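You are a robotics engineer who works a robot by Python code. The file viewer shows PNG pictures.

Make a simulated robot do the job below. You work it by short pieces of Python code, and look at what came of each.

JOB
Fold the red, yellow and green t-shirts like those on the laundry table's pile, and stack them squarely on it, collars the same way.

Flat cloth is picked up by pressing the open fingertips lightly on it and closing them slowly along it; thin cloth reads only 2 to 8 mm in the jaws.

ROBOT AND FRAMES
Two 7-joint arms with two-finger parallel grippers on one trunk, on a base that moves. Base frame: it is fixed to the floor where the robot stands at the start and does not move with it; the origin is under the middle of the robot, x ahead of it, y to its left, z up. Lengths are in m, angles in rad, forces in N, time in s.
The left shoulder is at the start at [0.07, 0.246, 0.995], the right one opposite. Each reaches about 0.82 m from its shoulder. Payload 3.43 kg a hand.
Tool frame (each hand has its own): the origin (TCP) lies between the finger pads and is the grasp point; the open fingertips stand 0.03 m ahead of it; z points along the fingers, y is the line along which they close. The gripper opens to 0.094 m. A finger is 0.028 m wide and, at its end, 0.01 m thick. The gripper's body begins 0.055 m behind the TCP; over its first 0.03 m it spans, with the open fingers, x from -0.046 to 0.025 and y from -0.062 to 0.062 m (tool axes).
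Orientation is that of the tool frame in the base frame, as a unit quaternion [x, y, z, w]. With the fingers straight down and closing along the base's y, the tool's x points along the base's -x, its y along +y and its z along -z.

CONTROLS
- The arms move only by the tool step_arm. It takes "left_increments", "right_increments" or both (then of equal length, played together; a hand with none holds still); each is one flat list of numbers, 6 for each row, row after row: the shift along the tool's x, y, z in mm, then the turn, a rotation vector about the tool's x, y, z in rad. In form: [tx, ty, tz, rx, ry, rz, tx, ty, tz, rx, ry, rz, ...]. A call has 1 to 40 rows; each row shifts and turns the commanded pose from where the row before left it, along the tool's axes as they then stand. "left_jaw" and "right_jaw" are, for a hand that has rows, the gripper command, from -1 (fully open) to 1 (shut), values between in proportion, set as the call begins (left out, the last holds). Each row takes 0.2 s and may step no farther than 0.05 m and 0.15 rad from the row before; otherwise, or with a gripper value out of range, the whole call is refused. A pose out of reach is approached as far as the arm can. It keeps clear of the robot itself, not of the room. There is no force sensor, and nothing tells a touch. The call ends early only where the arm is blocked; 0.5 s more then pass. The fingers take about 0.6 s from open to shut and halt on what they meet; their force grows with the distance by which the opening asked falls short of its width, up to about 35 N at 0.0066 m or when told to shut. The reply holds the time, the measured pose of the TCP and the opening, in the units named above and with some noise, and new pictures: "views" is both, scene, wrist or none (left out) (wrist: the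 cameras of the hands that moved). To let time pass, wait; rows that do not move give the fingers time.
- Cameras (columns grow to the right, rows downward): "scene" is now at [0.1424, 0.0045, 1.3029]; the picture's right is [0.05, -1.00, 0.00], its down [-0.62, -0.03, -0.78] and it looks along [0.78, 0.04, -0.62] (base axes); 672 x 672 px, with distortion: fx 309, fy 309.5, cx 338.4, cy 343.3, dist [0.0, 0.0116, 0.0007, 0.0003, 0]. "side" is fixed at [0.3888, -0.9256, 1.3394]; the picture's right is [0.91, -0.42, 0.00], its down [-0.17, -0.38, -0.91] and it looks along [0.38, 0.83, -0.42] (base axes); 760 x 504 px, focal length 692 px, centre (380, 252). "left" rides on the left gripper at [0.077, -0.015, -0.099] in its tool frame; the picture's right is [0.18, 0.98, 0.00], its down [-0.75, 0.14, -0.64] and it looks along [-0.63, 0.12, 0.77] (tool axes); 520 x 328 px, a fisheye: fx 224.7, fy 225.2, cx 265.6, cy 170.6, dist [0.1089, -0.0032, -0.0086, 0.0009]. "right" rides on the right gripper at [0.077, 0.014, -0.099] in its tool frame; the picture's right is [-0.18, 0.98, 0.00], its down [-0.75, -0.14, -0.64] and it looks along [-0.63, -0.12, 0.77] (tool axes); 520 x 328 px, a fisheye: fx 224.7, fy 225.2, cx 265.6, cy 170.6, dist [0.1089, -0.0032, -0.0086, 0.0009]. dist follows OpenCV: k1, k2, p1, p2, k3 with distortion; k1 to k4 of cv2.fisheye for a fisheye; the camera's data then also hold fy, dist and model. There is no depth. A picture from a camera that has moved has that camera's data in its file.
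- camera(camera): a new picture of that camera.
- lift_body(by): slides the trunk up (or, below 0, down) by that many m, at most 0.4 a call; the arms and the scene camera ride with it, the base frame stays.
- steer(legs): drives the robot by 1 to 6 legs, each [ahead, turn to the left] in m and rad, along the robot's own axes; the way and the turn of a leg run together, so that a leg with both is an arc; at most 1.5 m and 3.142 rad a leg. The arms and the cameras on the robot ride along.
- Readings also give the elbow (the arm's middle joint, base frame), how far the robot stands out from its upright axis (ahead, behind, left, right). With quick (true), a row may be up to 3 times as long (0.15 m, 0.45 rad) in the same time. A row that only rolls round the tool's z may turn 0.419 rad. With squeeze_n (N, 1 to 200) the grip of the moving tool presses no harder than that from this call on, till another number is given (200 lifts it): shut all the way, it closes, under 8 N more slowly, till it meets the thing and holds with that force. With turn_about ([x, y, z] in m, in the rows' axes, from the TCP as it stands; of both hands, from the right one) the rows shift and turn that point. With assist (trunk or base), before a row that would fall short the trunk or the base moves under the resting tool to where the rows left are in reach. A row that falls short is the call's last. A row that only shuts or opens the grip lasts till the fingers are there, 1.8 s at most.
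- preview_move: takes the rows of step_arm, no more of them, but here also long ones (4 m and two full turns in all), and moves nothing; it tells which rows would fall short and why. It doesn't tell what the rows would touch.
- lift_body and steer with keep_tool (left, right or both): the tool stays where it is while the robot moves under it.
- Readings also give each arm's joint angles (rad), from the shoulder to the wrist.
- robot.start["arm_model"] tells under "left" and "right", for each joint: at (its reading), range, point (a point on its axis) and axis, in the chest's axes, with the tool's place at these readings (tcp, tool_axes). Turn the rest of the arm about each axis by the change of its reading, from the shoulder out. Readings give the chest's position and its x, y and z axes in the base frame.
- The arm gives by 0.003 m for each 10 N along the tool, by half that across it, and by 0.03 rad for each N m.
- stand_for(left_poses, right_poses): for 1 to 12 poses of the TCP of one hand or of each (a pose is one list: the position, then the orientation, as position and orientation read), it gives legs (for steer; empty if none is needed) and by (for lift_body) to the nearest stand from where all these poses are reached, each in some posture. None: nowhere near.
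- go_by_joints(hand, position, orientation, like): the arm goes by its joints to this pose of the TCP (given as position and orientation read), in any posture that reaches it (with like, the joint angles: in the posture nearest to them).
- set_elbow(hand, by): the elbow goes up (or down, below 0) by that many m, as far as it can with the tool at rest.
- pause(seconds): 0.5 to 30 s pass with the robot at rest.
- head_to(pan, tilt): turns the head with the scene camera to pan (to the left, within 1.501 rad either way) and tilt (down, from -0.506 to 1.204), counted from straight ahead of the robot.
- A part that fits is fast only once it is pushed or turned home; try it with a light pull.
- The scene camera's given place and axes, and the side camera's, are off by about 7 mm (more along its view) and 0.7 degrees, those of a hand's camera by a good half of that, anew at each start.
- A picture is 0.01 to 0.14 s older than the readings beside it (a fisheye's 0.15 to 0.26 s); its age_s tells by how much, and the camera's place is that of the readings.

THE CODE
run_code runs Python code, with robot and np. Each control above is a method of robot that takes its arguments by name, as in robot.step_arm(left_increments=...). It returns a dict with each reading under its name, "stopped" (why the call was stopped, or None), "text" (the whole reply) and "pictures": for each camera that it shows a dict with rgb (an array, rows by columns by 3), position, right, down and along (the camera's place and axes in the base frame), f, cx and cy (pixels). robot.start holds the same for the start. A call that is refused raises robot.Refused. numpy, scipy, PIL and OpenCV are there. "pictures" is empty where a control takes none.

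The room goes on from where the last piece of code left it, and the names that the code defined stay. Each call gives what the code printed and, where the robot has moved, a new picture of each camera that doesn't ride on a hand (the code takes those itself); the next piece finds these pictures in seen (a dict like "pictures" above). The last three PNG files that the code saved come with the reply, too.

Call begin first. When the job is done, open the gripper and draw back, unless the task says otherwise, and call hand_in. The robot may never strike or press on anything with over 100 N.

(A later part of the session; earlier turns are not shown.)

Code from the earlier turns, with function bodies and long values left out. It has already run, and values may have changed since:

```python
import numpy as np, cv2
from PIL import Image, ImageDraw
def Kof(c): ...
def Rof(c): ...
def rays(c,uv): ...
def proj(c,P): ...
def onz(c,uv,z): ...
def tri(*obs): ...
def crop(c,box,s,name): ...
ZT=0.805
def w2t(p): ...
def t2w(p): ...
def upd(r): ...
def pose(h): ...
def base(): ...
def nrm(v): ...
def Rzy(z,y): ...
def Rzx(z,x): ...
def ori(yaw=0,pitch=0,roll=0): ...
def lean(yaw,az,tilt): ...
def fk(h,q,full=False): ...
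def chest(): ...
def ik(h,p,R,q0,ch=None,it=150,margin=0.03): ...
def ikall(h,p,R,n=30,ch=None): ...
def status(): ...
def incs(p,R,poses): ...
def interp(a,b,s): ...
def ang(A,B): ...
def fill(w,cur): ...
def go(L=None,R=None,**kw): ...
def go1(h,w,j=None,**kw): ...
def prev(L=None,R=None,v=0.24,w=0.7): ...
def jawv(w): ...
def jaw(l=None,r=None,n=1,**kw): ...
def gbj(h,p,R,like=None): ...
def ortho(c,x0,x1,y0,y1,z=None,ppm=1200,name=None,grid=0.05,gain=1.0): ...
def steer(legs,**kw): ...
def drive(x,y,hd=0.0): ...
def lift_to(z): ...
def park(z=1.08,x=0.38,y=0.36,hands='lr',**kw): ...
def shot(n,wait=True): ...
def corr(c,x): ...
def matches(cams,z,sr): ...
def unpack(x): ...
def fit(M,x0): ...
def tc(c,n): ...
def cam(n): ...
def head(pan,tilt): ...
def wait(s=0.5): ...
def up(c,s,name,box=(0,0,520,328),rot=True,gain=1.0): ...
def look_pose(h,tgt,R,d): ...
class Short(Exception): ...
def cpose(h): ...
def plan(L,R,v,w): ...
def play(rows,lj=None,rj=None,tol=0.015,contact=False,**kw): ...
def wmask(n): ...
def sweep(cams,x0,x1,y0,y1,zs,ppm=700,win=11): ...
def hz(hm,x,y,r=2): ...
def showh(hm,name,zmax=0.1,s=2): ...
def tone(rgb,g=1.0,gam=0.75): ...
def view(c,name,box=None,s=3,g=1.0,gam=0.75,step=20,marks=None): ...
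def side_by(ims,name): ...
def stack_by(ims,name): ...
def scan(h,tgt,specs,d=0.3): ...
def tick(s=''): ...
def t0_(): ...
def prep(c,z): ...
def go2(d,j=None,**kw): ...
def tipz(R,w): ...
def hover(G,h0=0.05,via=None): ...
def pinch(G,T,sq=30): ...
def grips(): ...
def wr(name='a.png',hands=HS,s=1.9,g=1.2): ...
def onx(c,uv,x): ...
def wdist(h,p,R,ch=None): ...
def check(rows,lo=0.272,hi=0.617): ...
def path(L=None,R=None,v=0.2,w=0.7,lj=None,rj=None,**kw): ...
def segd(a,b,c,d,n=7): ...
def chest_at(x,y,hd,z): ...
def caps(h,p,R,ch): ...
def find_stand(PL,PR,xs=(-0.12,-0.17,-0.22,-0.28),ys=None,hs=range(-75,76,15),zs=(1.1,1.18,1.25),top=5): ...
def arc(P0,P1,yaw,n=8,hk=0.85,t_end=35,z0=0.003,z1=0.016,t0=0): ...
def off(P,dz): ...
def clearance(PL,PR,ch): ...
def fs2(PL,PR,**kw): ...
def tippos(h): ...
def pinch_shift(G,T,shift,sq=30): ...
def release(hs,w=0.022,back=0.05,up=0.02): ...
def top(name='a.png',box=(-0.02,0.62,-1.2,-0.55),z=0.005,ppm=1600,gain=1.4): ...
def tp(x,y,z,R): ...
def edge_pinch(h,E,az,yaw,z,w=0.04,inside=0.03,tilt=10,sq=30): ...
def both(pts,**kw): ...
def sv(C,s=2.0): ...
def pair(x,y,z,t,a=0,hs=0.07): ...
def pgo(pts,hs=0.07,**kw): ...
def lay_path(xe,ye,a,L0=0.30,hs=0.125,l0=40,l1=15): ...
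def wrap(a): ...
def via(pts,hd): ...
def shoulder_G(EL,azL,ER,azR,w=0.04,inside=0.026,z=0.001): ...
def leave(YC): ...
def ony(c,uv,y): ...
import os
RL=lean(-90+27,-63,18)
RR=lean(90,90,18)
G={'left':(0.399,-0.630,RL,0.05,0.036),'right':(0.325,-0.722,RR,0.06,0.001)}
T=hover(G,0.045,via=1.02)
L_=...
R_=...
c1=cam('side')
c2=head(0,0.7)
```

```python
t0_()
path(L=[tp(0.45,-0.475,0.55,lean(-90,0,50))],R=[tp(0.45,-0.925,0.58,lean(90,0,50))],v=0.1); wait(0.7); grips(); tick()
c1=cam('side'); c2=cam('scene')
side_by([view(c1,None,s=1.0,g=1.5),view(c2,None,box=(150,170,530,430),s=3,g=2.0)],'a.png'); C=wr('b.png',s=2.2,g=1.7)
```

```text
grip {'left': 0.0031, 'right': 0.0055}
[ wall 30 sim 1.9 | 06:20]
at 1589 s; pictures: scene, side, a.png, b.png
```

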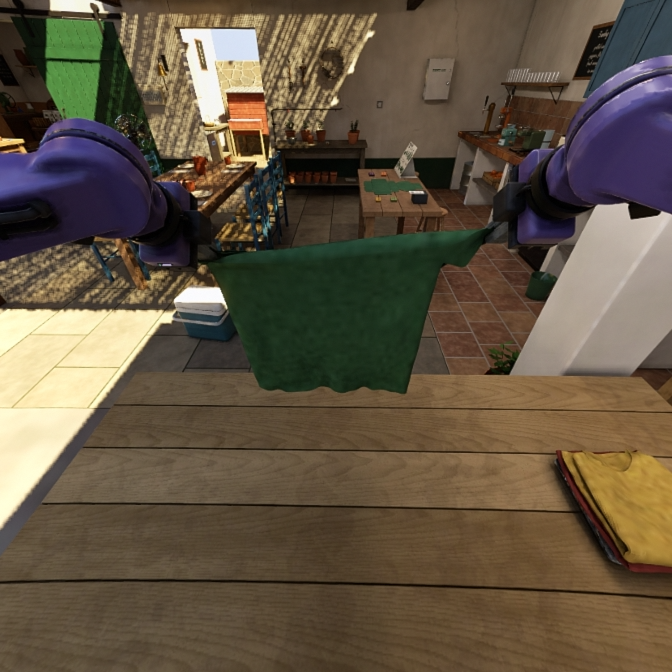

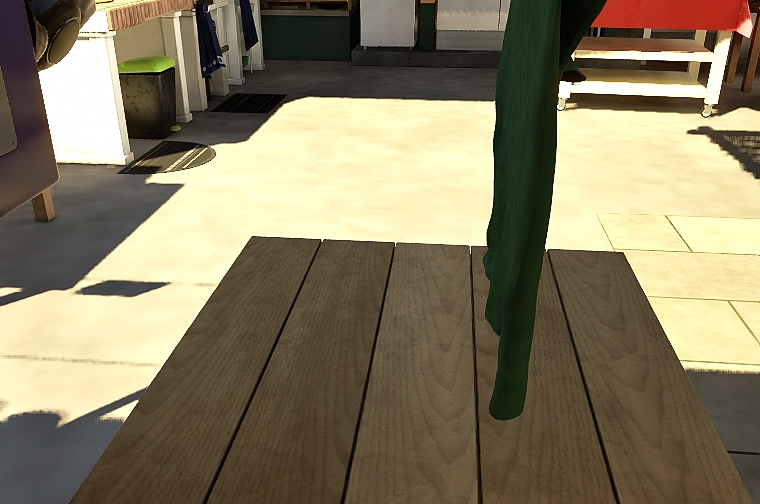

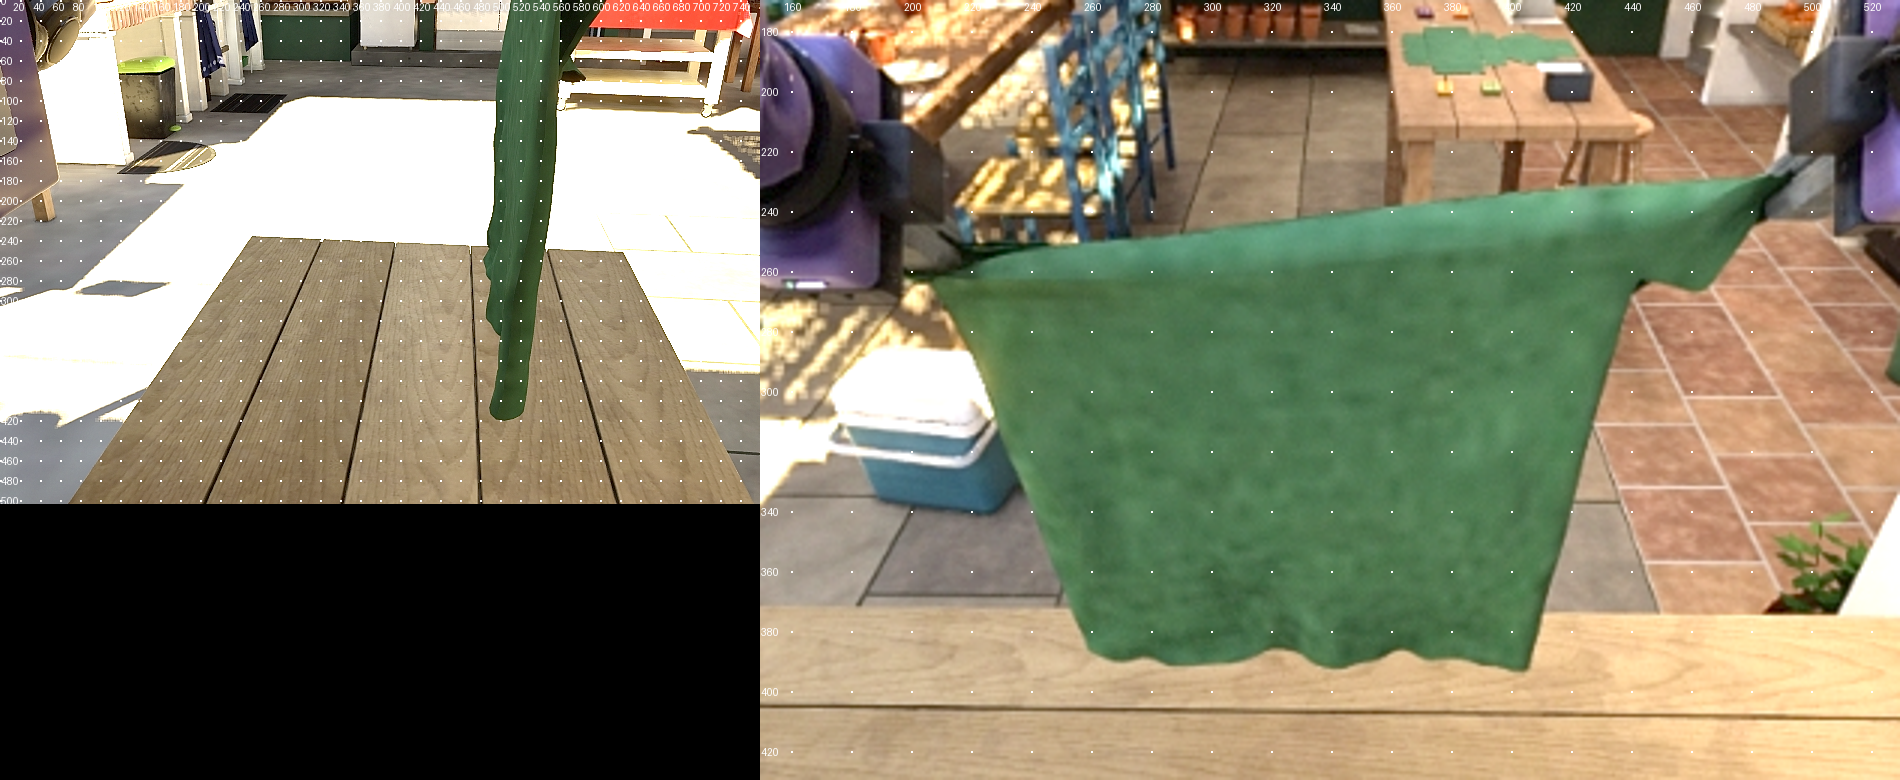

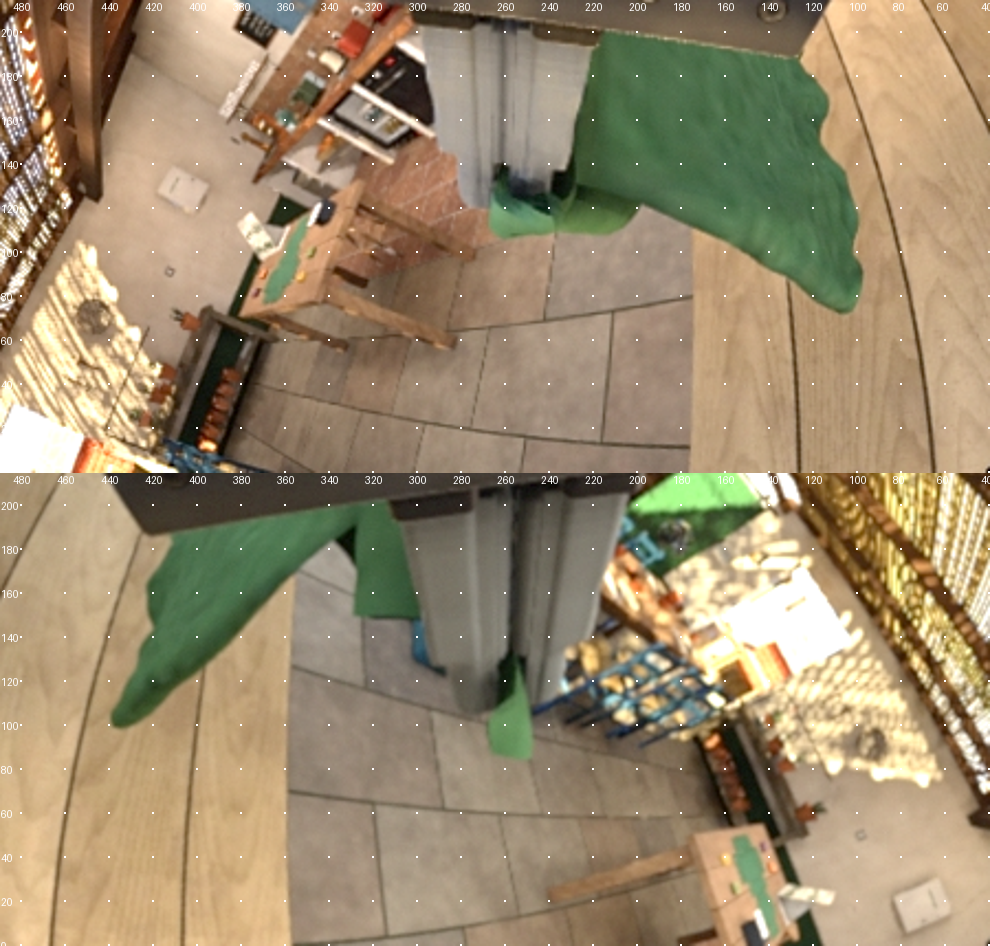

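```python
t0_()
path(L=[tp(0.56,-0.485,0.53,lean(-90,0,58))],R=[tp(0.56,-0.915,0.56,lean(90,0,58))],v=0.15)
b=base(); steer([[-0.272-b[0],0]]); wait(0.5); print(base(),tippos('left'),tippos('right'))
def pp(x,z,t,dl=0.0,hs=0.215,yc=-0.70):
    return tp(x+dl,yc+hs,z,lean(-90,0,t)),tp(x,yc-hs,z,lean(90,0,t))
P=[(tp(0.57,-0.485,0.43,lean(-90,0,60)),tp(0.57,-0.915,0.47,lean(90,0,60))),
   (tp(0.555,-0.485,0.33,lean(-90,0,58)),tp(0.55,-0.915,0.37,lean(90,0,58))),
   (tp(0.36,-0.485,0.15,lean(-90,0,45)),tp(0.335,-0.915,0.17,lean(90,0,45))),
   (tp(0.24,-0.485,0.07,lean(-90,0,35)),tp(0.20,-0.915,0.08,lean(90,0,35))),
   (tp(0.20,-0.485,0.025,lean(-90,0,30)),tp(0.15,-0.915,0.025,lean(90,0,30)))]
print([(round(wdist('left',*p[0]),3),round(wdist('right',*p[1]),3)) for p in P])
path(L=[p[0] for p in P],R=[p[1] for p in P],v=0.16); grips(); tick()
c=head(0,1.1); ortho(c,0,0.72,-1.1,-0.3,z=ZT+0.005,ppm=1400,name='a.png',gain=1.7)
```

```text
[-0.2713 -0.6976  0.011 ] [ 0.4516 -0.4864  1.3327] [ 0.4513 -0.9177  1.3618]
[(np.float64(0.593), np.float64(0.593)), (np.float64(0.577), np.float64(0.566)), (np.float64(0.442), np.float64(0.405)), (np.float64(0.386), np.float64(0.342)), (np.float64(0.387), np.float64(0.345))]
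grip {'left': 0.0031, 'right': 0.0051}
[ wall 177 sim 11.5 | 06:24]
at 1602 s; pictures: scene, side, a.png
```

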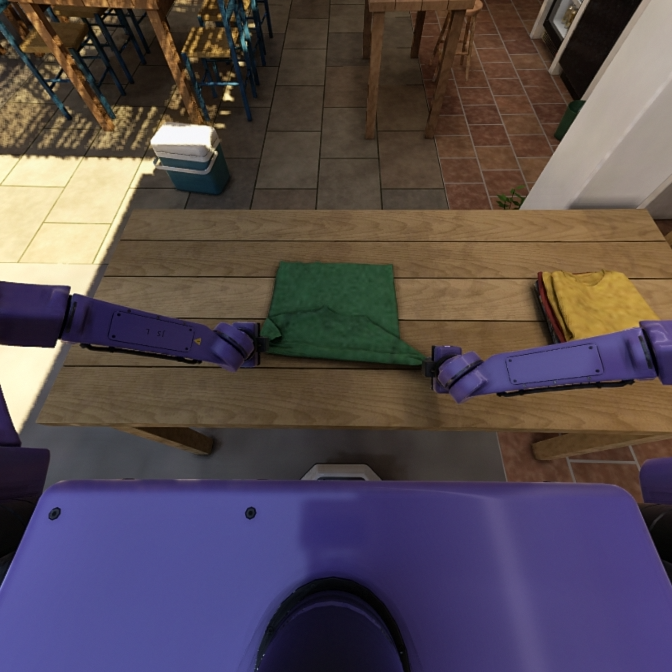

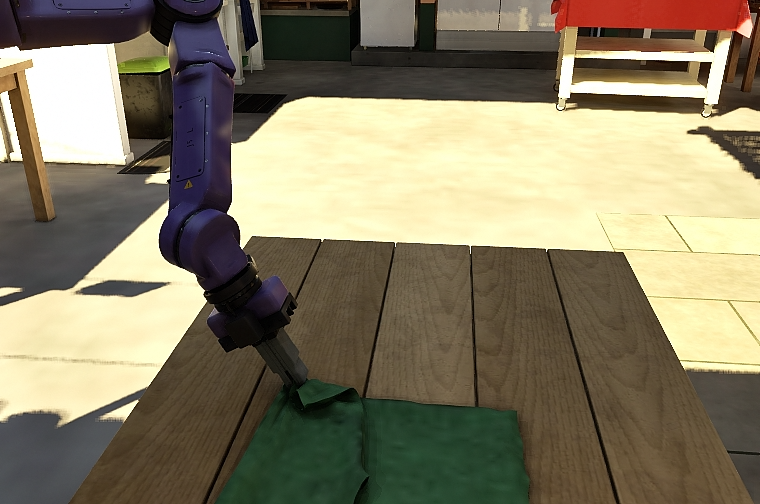

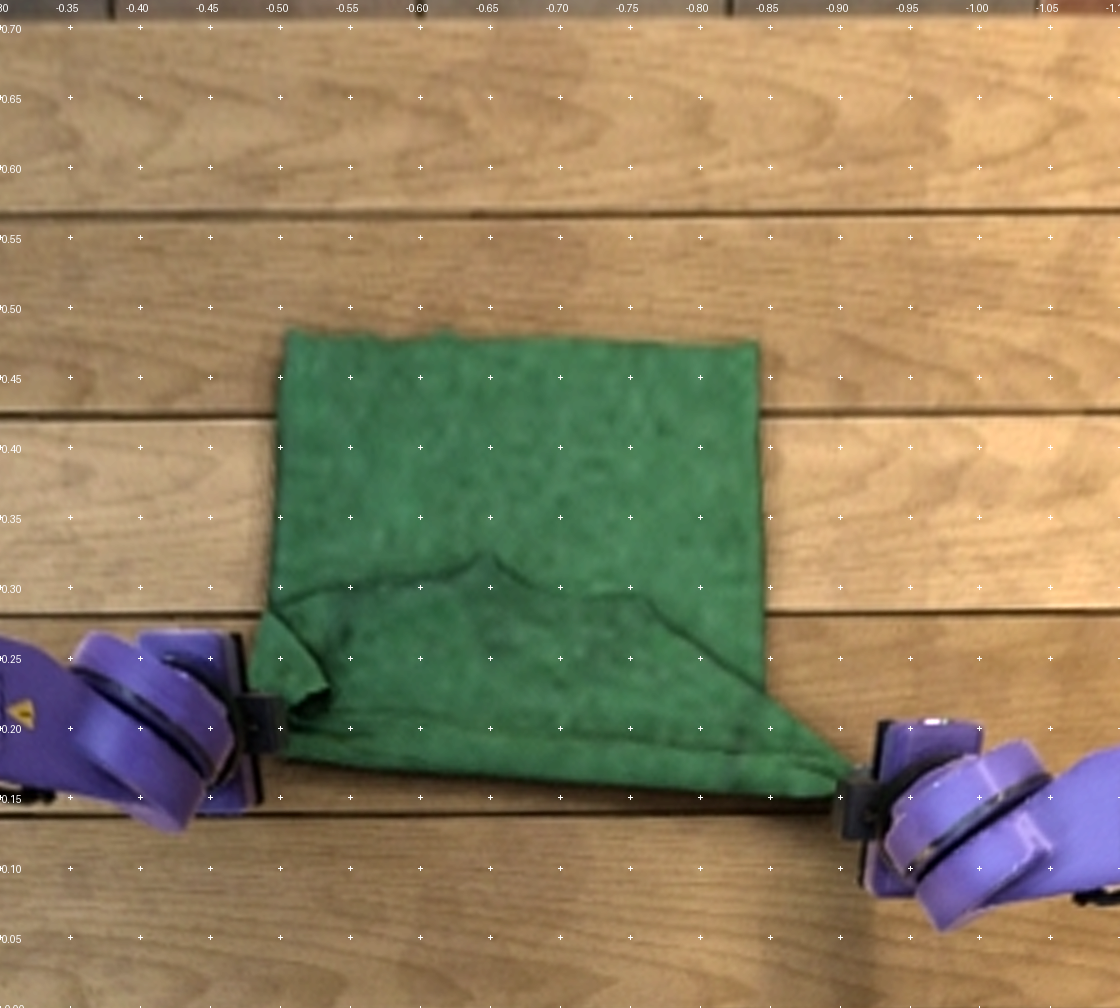

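```python
jaw(l=jawv(0.03),r=jawv(0.03),n=3)
go2({'left':tp(0.175,-0.45,0.06,lean(-90,0,25)),'right':tp(0.13,-0.95,0.06,lean(90,0,25))},v=0.12)
go2({'left':tp(0.2,-0.33,0.2,lean(-90,0,0)),'right':tp(0.2,-1.07,0.2,lean(90,0,0))},v=0.22,j={'left':-1,'right':-1})
c=top('a.png',box=(0.08,0.56,-1.0,-0.38),ppm=2000,gain=1.8)
c1=cam('side'); view(c1,'b.png',box=(180,350,560,504),s=4,g=2.2)
```

```text
at 1608 s; pictures: scene, side, a.png, b.png
```

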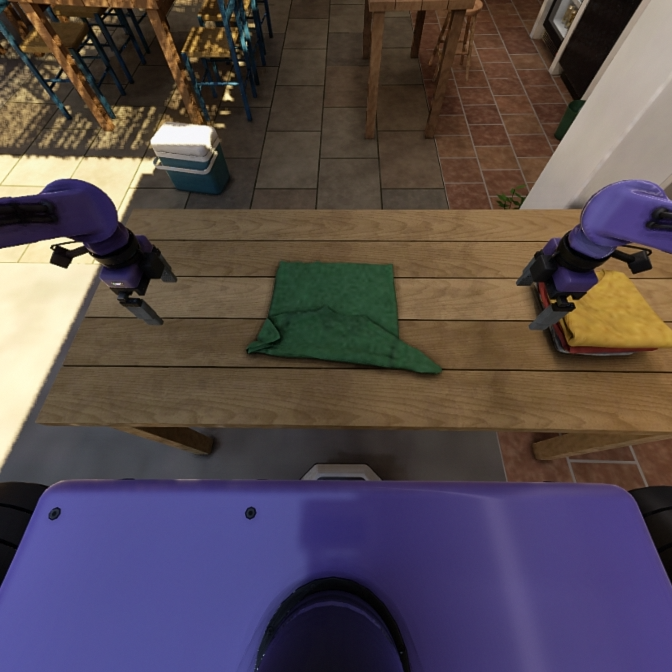

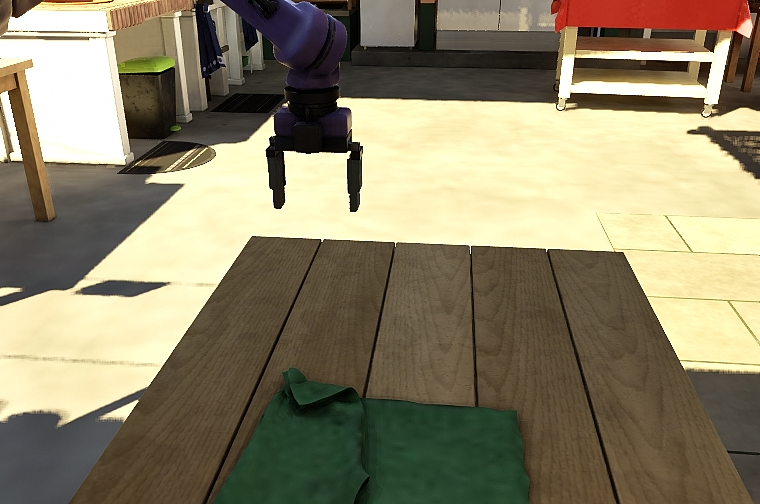

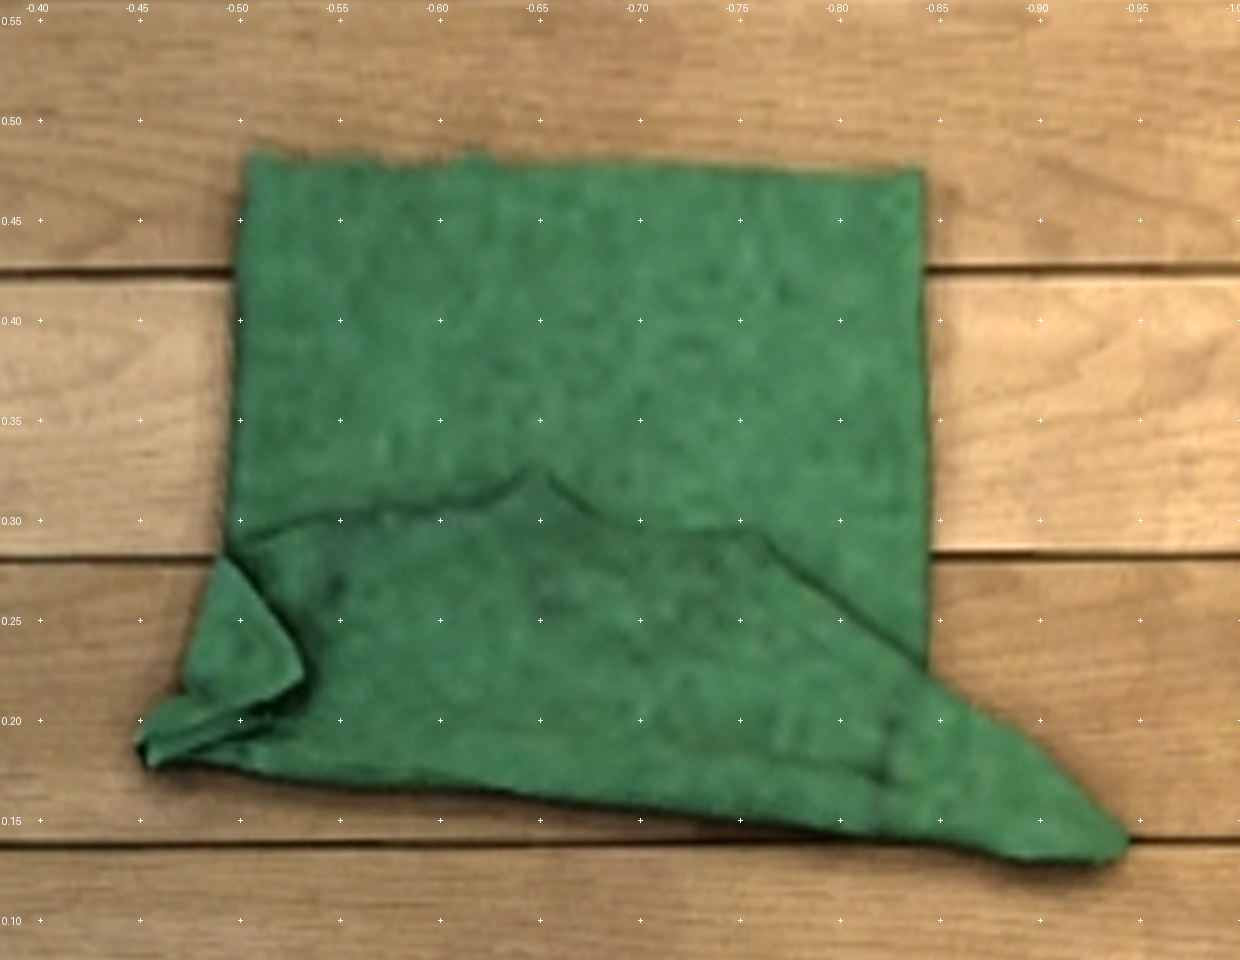

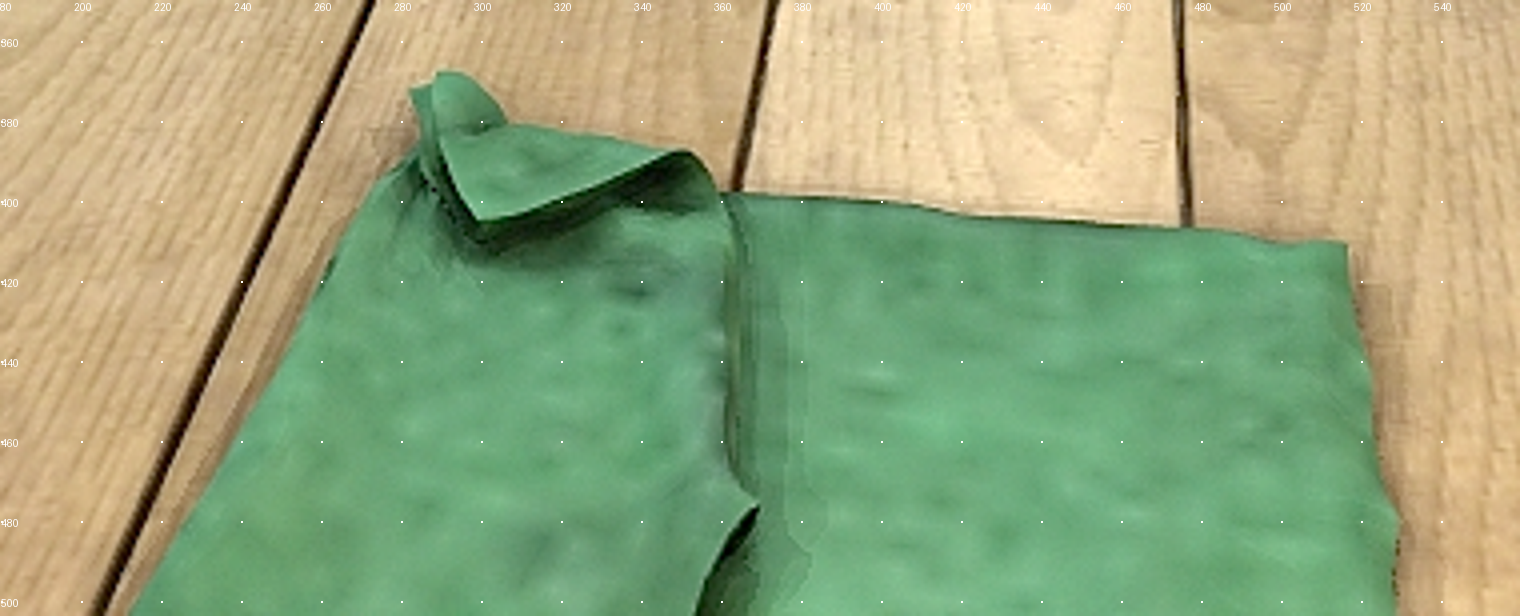

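```python
G,S=shoulder_G((0.302,-0.548),186,(0.231,-0.837),141,z=0.008)
print({h:(np.round(G[h][:2],3),G[h][2].round(2),G[h][3:]) for h in G},S)
try:
    lp=lay_path(0.3,-0.7,-75)
    for a_ in lp:
        print([ (p[0].round(3),p[1][:,2].round(2)) for p in a_] if isinstance(a_,list) else a_)
except Exception as e: print(e)
T=hover(G,0.04,via=0.98)
C=wr('a.png',s=2.4,g=1.6)
```

```text
{'left': (array([ 0.296, -0.549]), array([[-0.1 ,  0.99,  0.  ],
       [ 0.99,  0.1 ,  0.  ],
       [ 0.  ,  0.  , -1.  ]]), (0.04, 0.008)), 'right': (array([ 0.226, -0.833]), array([[-0.63, -0.78,  0.  ],
       [-0.78,  0.63,  0.  ],
       [ 0.  ,  0.  , -1.  ]]), (0.04, 0.008))} {'left': array([0.006 , 0.0006]), 'right': array([ 0.0047, -0.0038])}
(np.float64(0.3776457135307562), np.float64(-0.9897777478867205), 0.5, 40, -75)
(np.float64(0.3724693326287058), np.float64(-0.970459231360939), 0.42, 40, -75)
(np.float64(0.3336464758633277), np.float64(-0.8255703574175788), 0.16, 27.5, -75)
(np.float64(0.3), np.float64(-0.7), 0.025, 15, -75)
at 1613 s; pictures: scene, side, a.png
```

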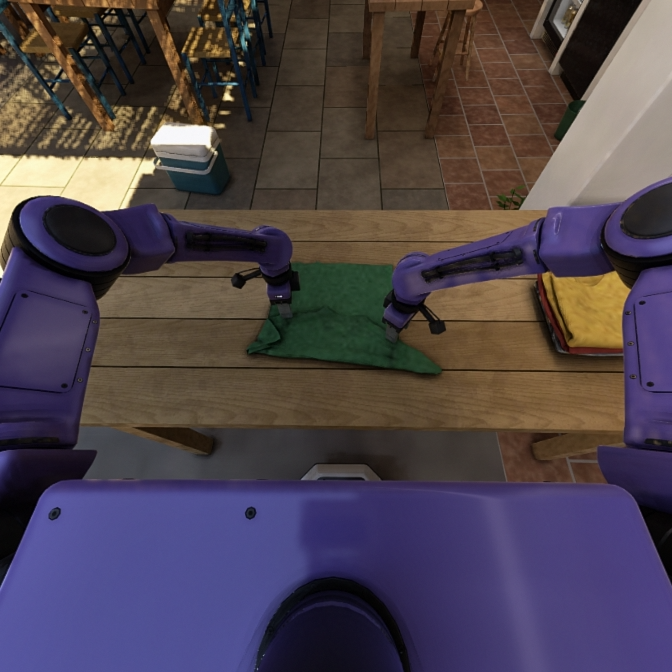

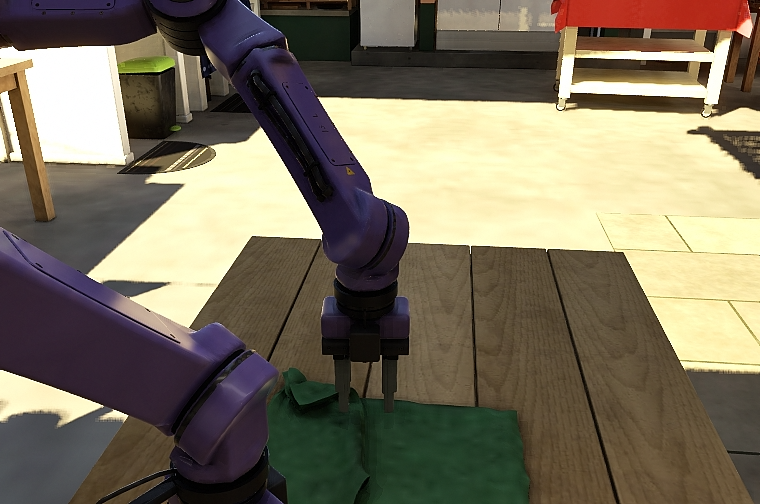

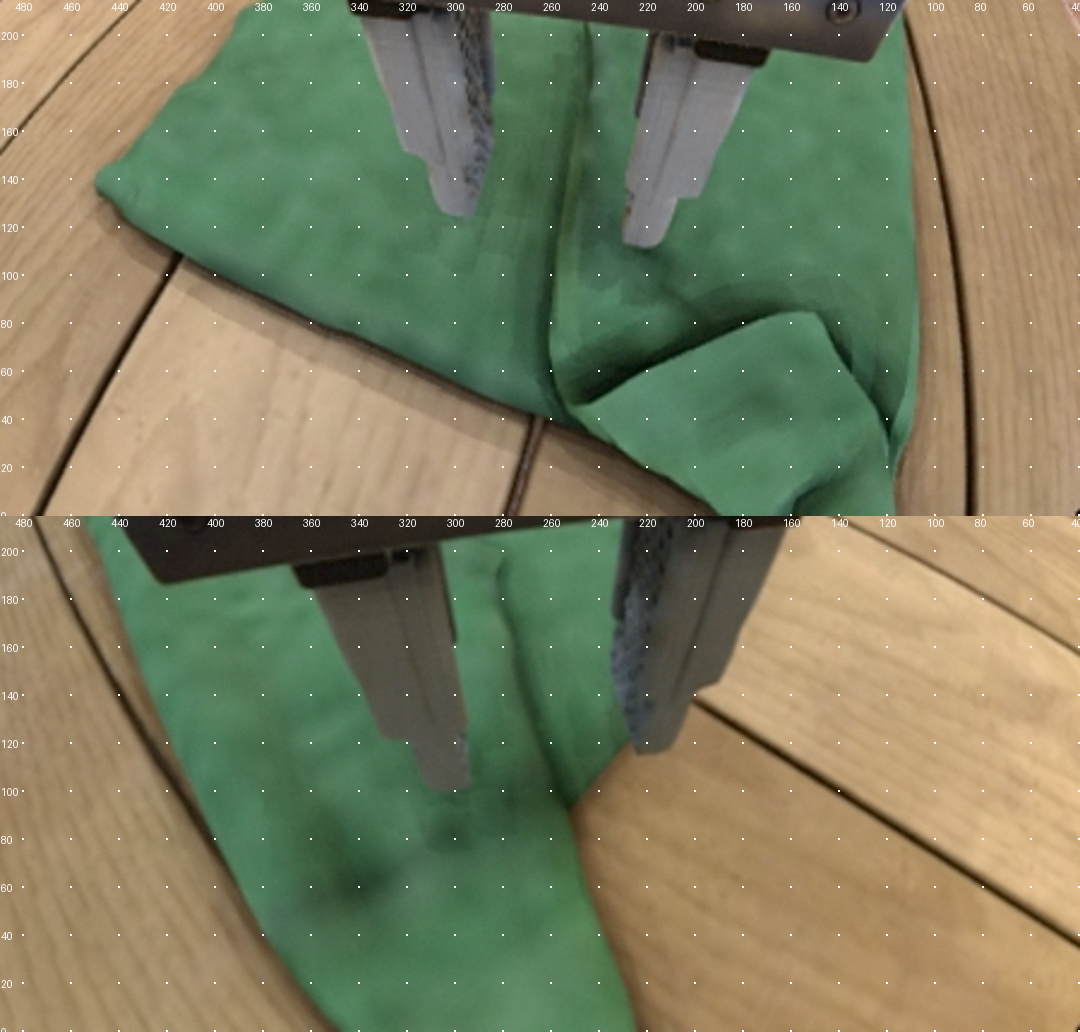

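```python
ortho(C['left'],0.24,0.36,-0.62,-0.47,z=ZT+0.012,ppm=4000,name='t1.png',grid=0.02,gain=1.8)
ortho(C['right'],0.17,0.29,-0.90,-0.75,z=ZT+0.012,ppm=4000,name='t2.png',grid=0.02,gain=1.8)
side_by([Image.open('t1.png'),Image.open('t2.png')],'a.png'); os.remove('t1.png'); os.remove('t2.png')
```

```text
at 1613 s; pictures: a.png
```

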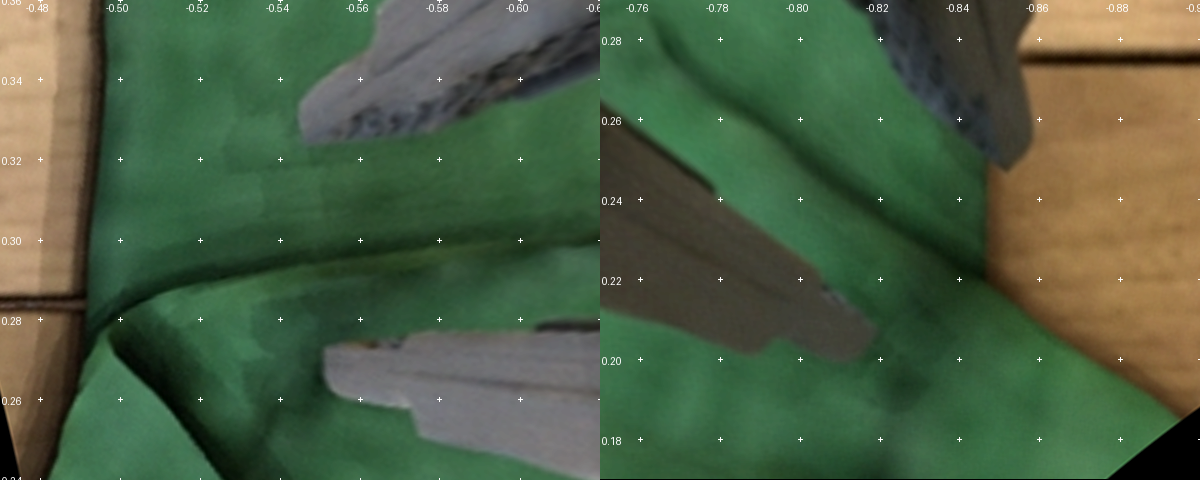

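```python
G,S=shoulder_G((0.296,-0.548),186,(0.226,-0.838),143,z=0.008)
T=hover(G,0.035)
pinch_shift(G,T,S)
go2({'left':(T['left']+[-0.02,0,0.06],G['left'][2]),'right':(T['right']+[-0.015,0.005,0.06],G['right'][2])},v=0.12); grips()
C=wr('a.png',s=2.4,g=1.6)
```

```text
down {'left': array([-0.0002, -0.0019,  0.0001]), 'right': array([-0.0009, -0.0003,  0.0012])}
grip {'left': 0.0019, 'right': 0.0023}
grip {'left': 0.0019, 'right': 0.0023}
at 1618 s; pictures: scene, side, a.png
```

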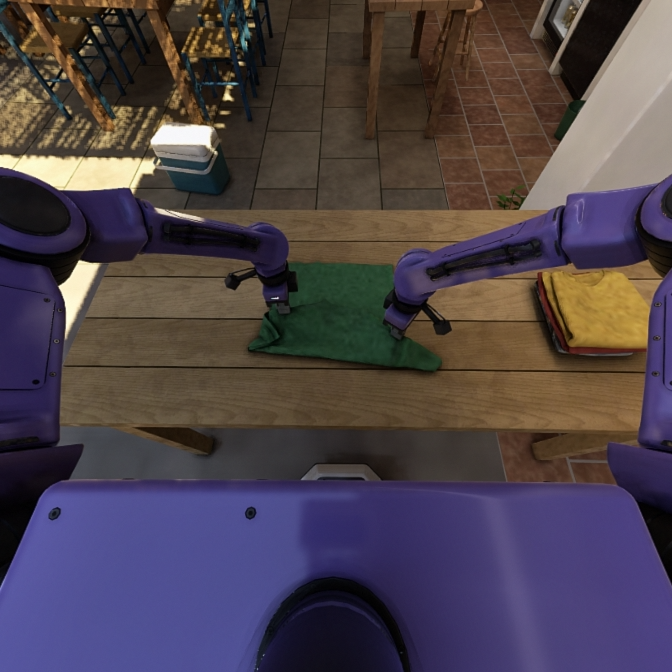

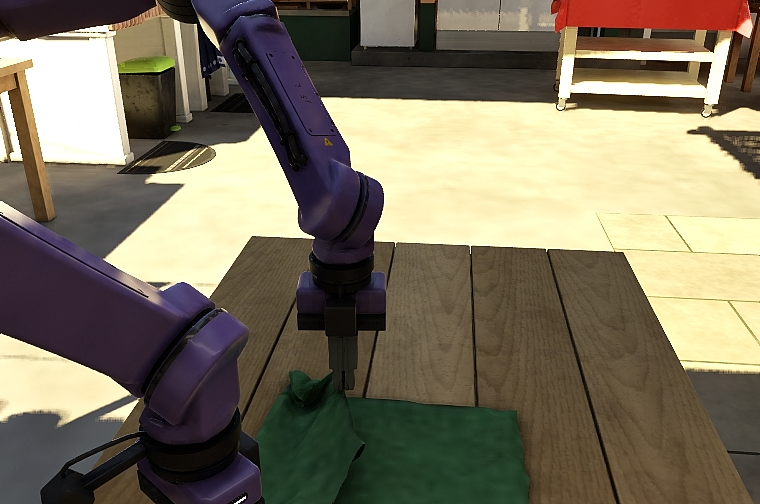

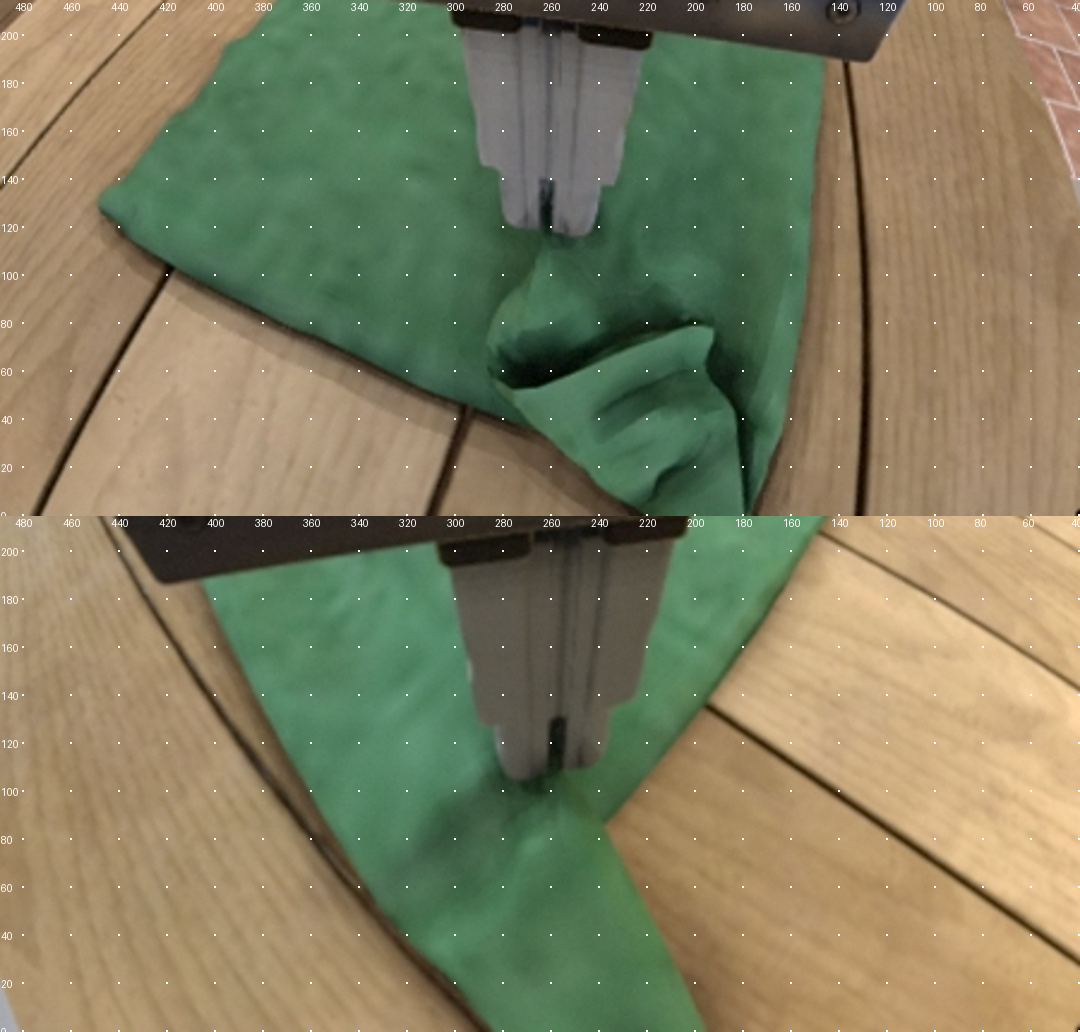

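```python
t0_()
print(tippos('left'),tippos('right'))
path(L=[tp(0.27,-0.545,0.14,lean(-88,0,5)),pair(0.32,-0.69,0.26,18,0,hs=0.146)[0]],R=[tp(0.24,-0.835,0.14,lean(70,0,5)),pair(0.32,-0.69,0.26,18,0,hs=0.146)[1]],v=0.14); grips()
pgo([(0.40,-0.69,0.40,38,0),(0.44,-0.69,0.53,50,0)],hs=0.146,v=0.14); wait(0.6); grips(); tick()
c2=head(0,0.7); c1=cam('side')
side_by([view(c1,None,s=1.0,g=1.5),view(c2,None,box=(190,190,490,440),s=3.5,g=2.0)],'a.png')
```

```text
[ 0.27   -0.5495  0.8676] [ 0.2055 -0.8291  0.8658]
grip {'left': 0.0019, 'right': 0.0023}
grip {'left': 0.0019, 'right': 0.0023}
[ wall 42 sim 6.3 | 06:30]
at 1626 s; pictures: scene, side, a.png
```

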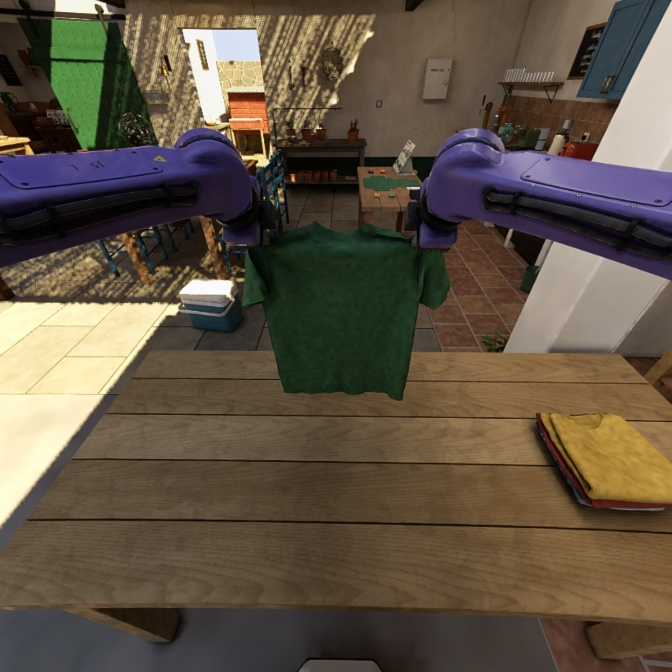

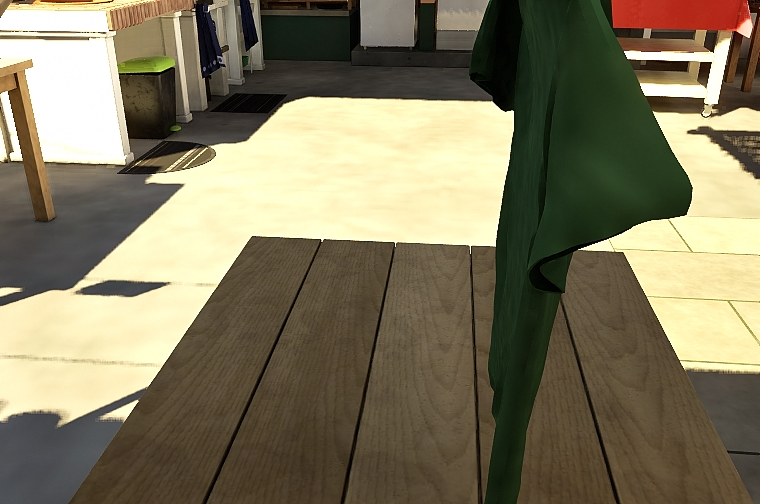

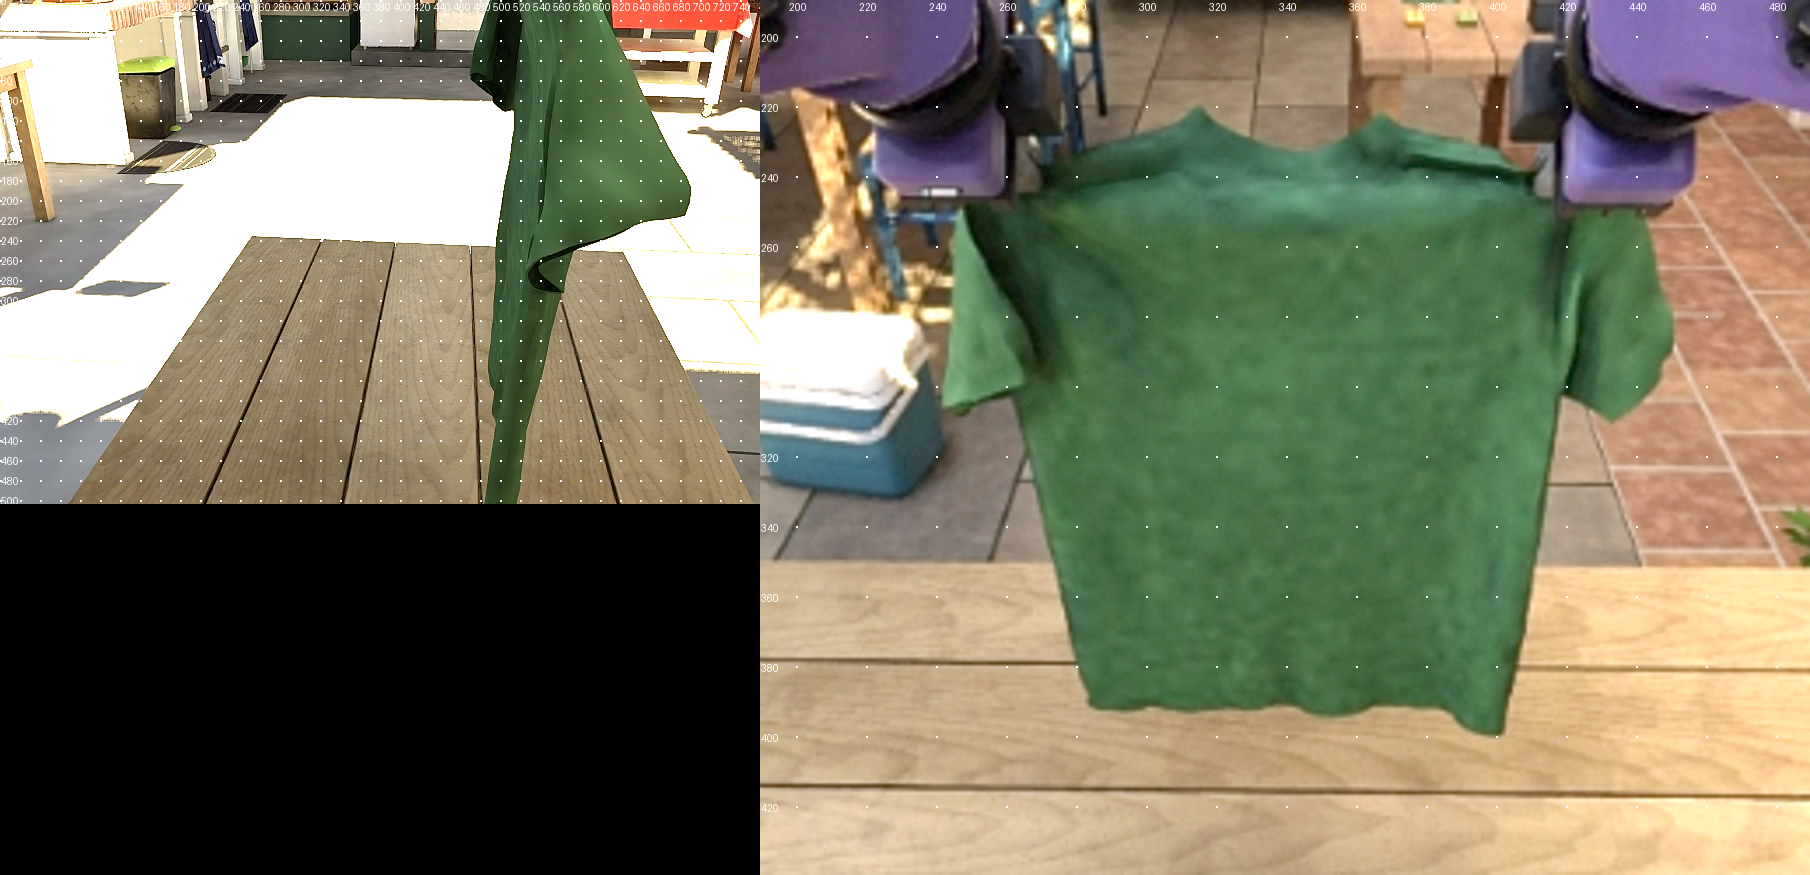

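```python
t0_()
pgo([(0.38,-0.70,0.58,48,0)],hs=0.146,v=0.12)
via([(-0.17,-0.575)],-48); grips(); tick()
print(tippos('left'),tippos('right'))
LP=[(0.385,-1.03,0.52,40,-75),(0.38,-1.01,0.42,40,-75),(0.34,-0.87,0.16,27,-75),(0.31,-0.75,0.025,15,-75)]
P=[pair(*p,hs=0.146) for p in LP]
print([(round(wdist('left',*p[0]),3),round(wdist('right',*p[1]),3)) for p in P]); print(clearance([p[0] for p in P],[p[1] for p in P],chest()))
# regrasp check
PL=[tp(0.31-0.141,-0.75-0.038,0.0,lean(-90+105,0,0))]; PR=[tp(0.31+0.141,-0.75+0.038,0.0,lean(90+105,0,0))]
for st in [(-0.152,-1.106,60),(-0.152,-1.06,60),(-0.15,-1.0,55)]:
    ch=chest_at(st[0],st[1],np.radians(st[2]),1.2); print(st,clearance(PL,PR,ch),wdist('left',*PL[0],ch),wdist('right',*PR[0],ch))
```

```text
legs [[0.0, 0.869], [0.159, 0.0], [0.0, -1.718]]
base [-0.1705 -0.5774 -0.826 ]
grip {'left': 0.0019, 'right': 0.0023}
[ wall 63 sim 10.4 | 06:32]
[ 0.3706 -0.9663  1.3798] [ 0.1503 -1.1609  1.3808]
[(np.float64(0.631), np.float64(0.582)), (np.float64(0.585), np.float64(0.54)), (np.float64(0.495), np.float64(0.491)), (np.float64(0.48), np.float64(0.514))]
(np.float64(0.1079180229288617), np.float64(-0.01907246011518504))
(-0.152, -1.106, 60) (np.float64(0.11635143102029384), np.float64(0.0063133351029607265)) 0.5474312039827477 0.6056866648970393
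(-0.152, -1.06, 60) (np.float64(0.11202078957961133), np.float64(0.012457495931268703)) 0.5379908239871498 0.5718264943446308
(-0.15, -1.0, 55) (np.float64(0.10753678373376577), np.float64(0.015866669265249964)) 0.5133330810574885 0.5476395700321408
at 1636 s; pictures: scene, side
```

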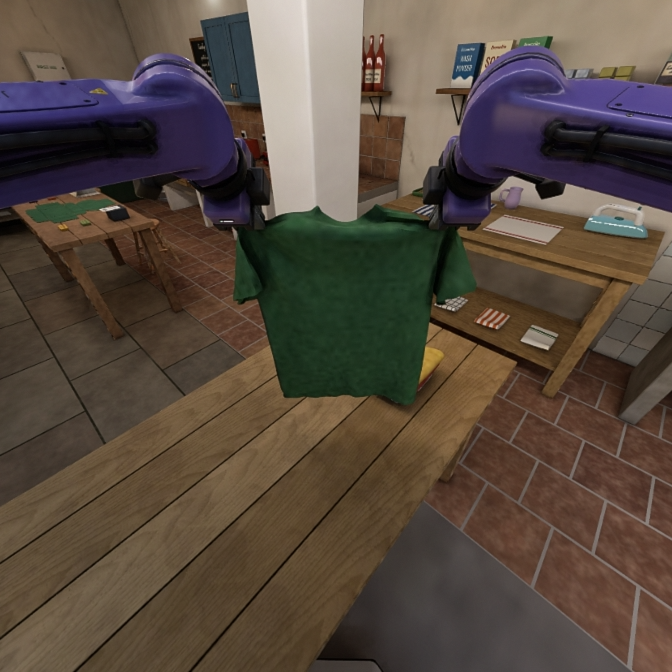

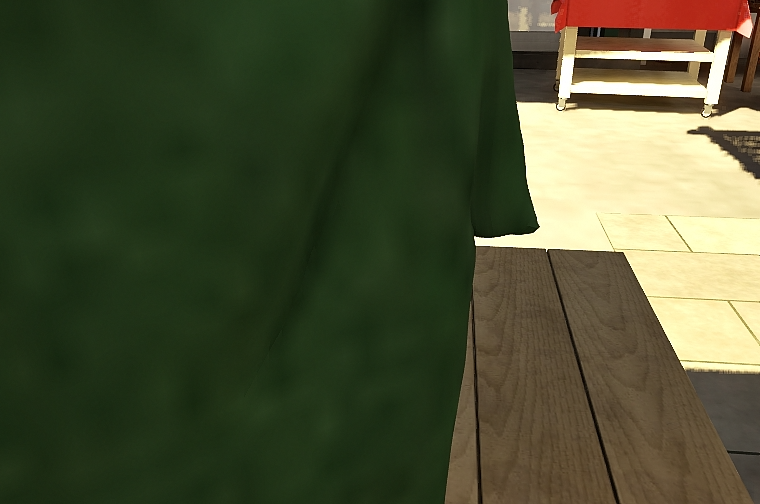

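```python
t0_()
LP=[(0.36,-1.01,0.52,48,-75),(0.36,-1.00,0.43,45,-75),(0.325,-0.84,0.17,25,-75),(0.29,-0.70,0.025,10,-75)]
P=[pair(*p,hs=0.146) for p in LP]
print([(round(wdist('left',*p[0]),3),round(wdist('right',*p[1]),3)) for p in P]); cl=clearance([p[0] for p in P],[p[1] for p in P],chest()); print(cl)
assert cl[0]>0.03 and cl[1]>-0.004
pgo([(0.31,-1.04,0.55,48,-61),LP[0]],hs=0.146,v=0.12); wait(0.5)
pgo(LP[1:],hs=0.146,v=0.16); grips(); tick()
c=head(0,1.0); ortho(c,0,0.72,-1.35,-0.5,z=ZT+0.005,ppm=1300,name='a.png',gain=1.7)
```

```text
[(np.float64(0.576), np.float64(0.537)), (np.float64(0.552), np.float64(0.512)), (np.float64(0.469), np.float64(0.475)), (np.float64(0.454), np.float64(0.504))]
(np.float64(0.07575341842936553), np.float64(0.008694641950722264))
grip {'left': 0.0019, 'right': 0.0023}
[ wall 89 sim 12.0 | 06:33]
at 1649 s; pictures: scene, side, a.png
```

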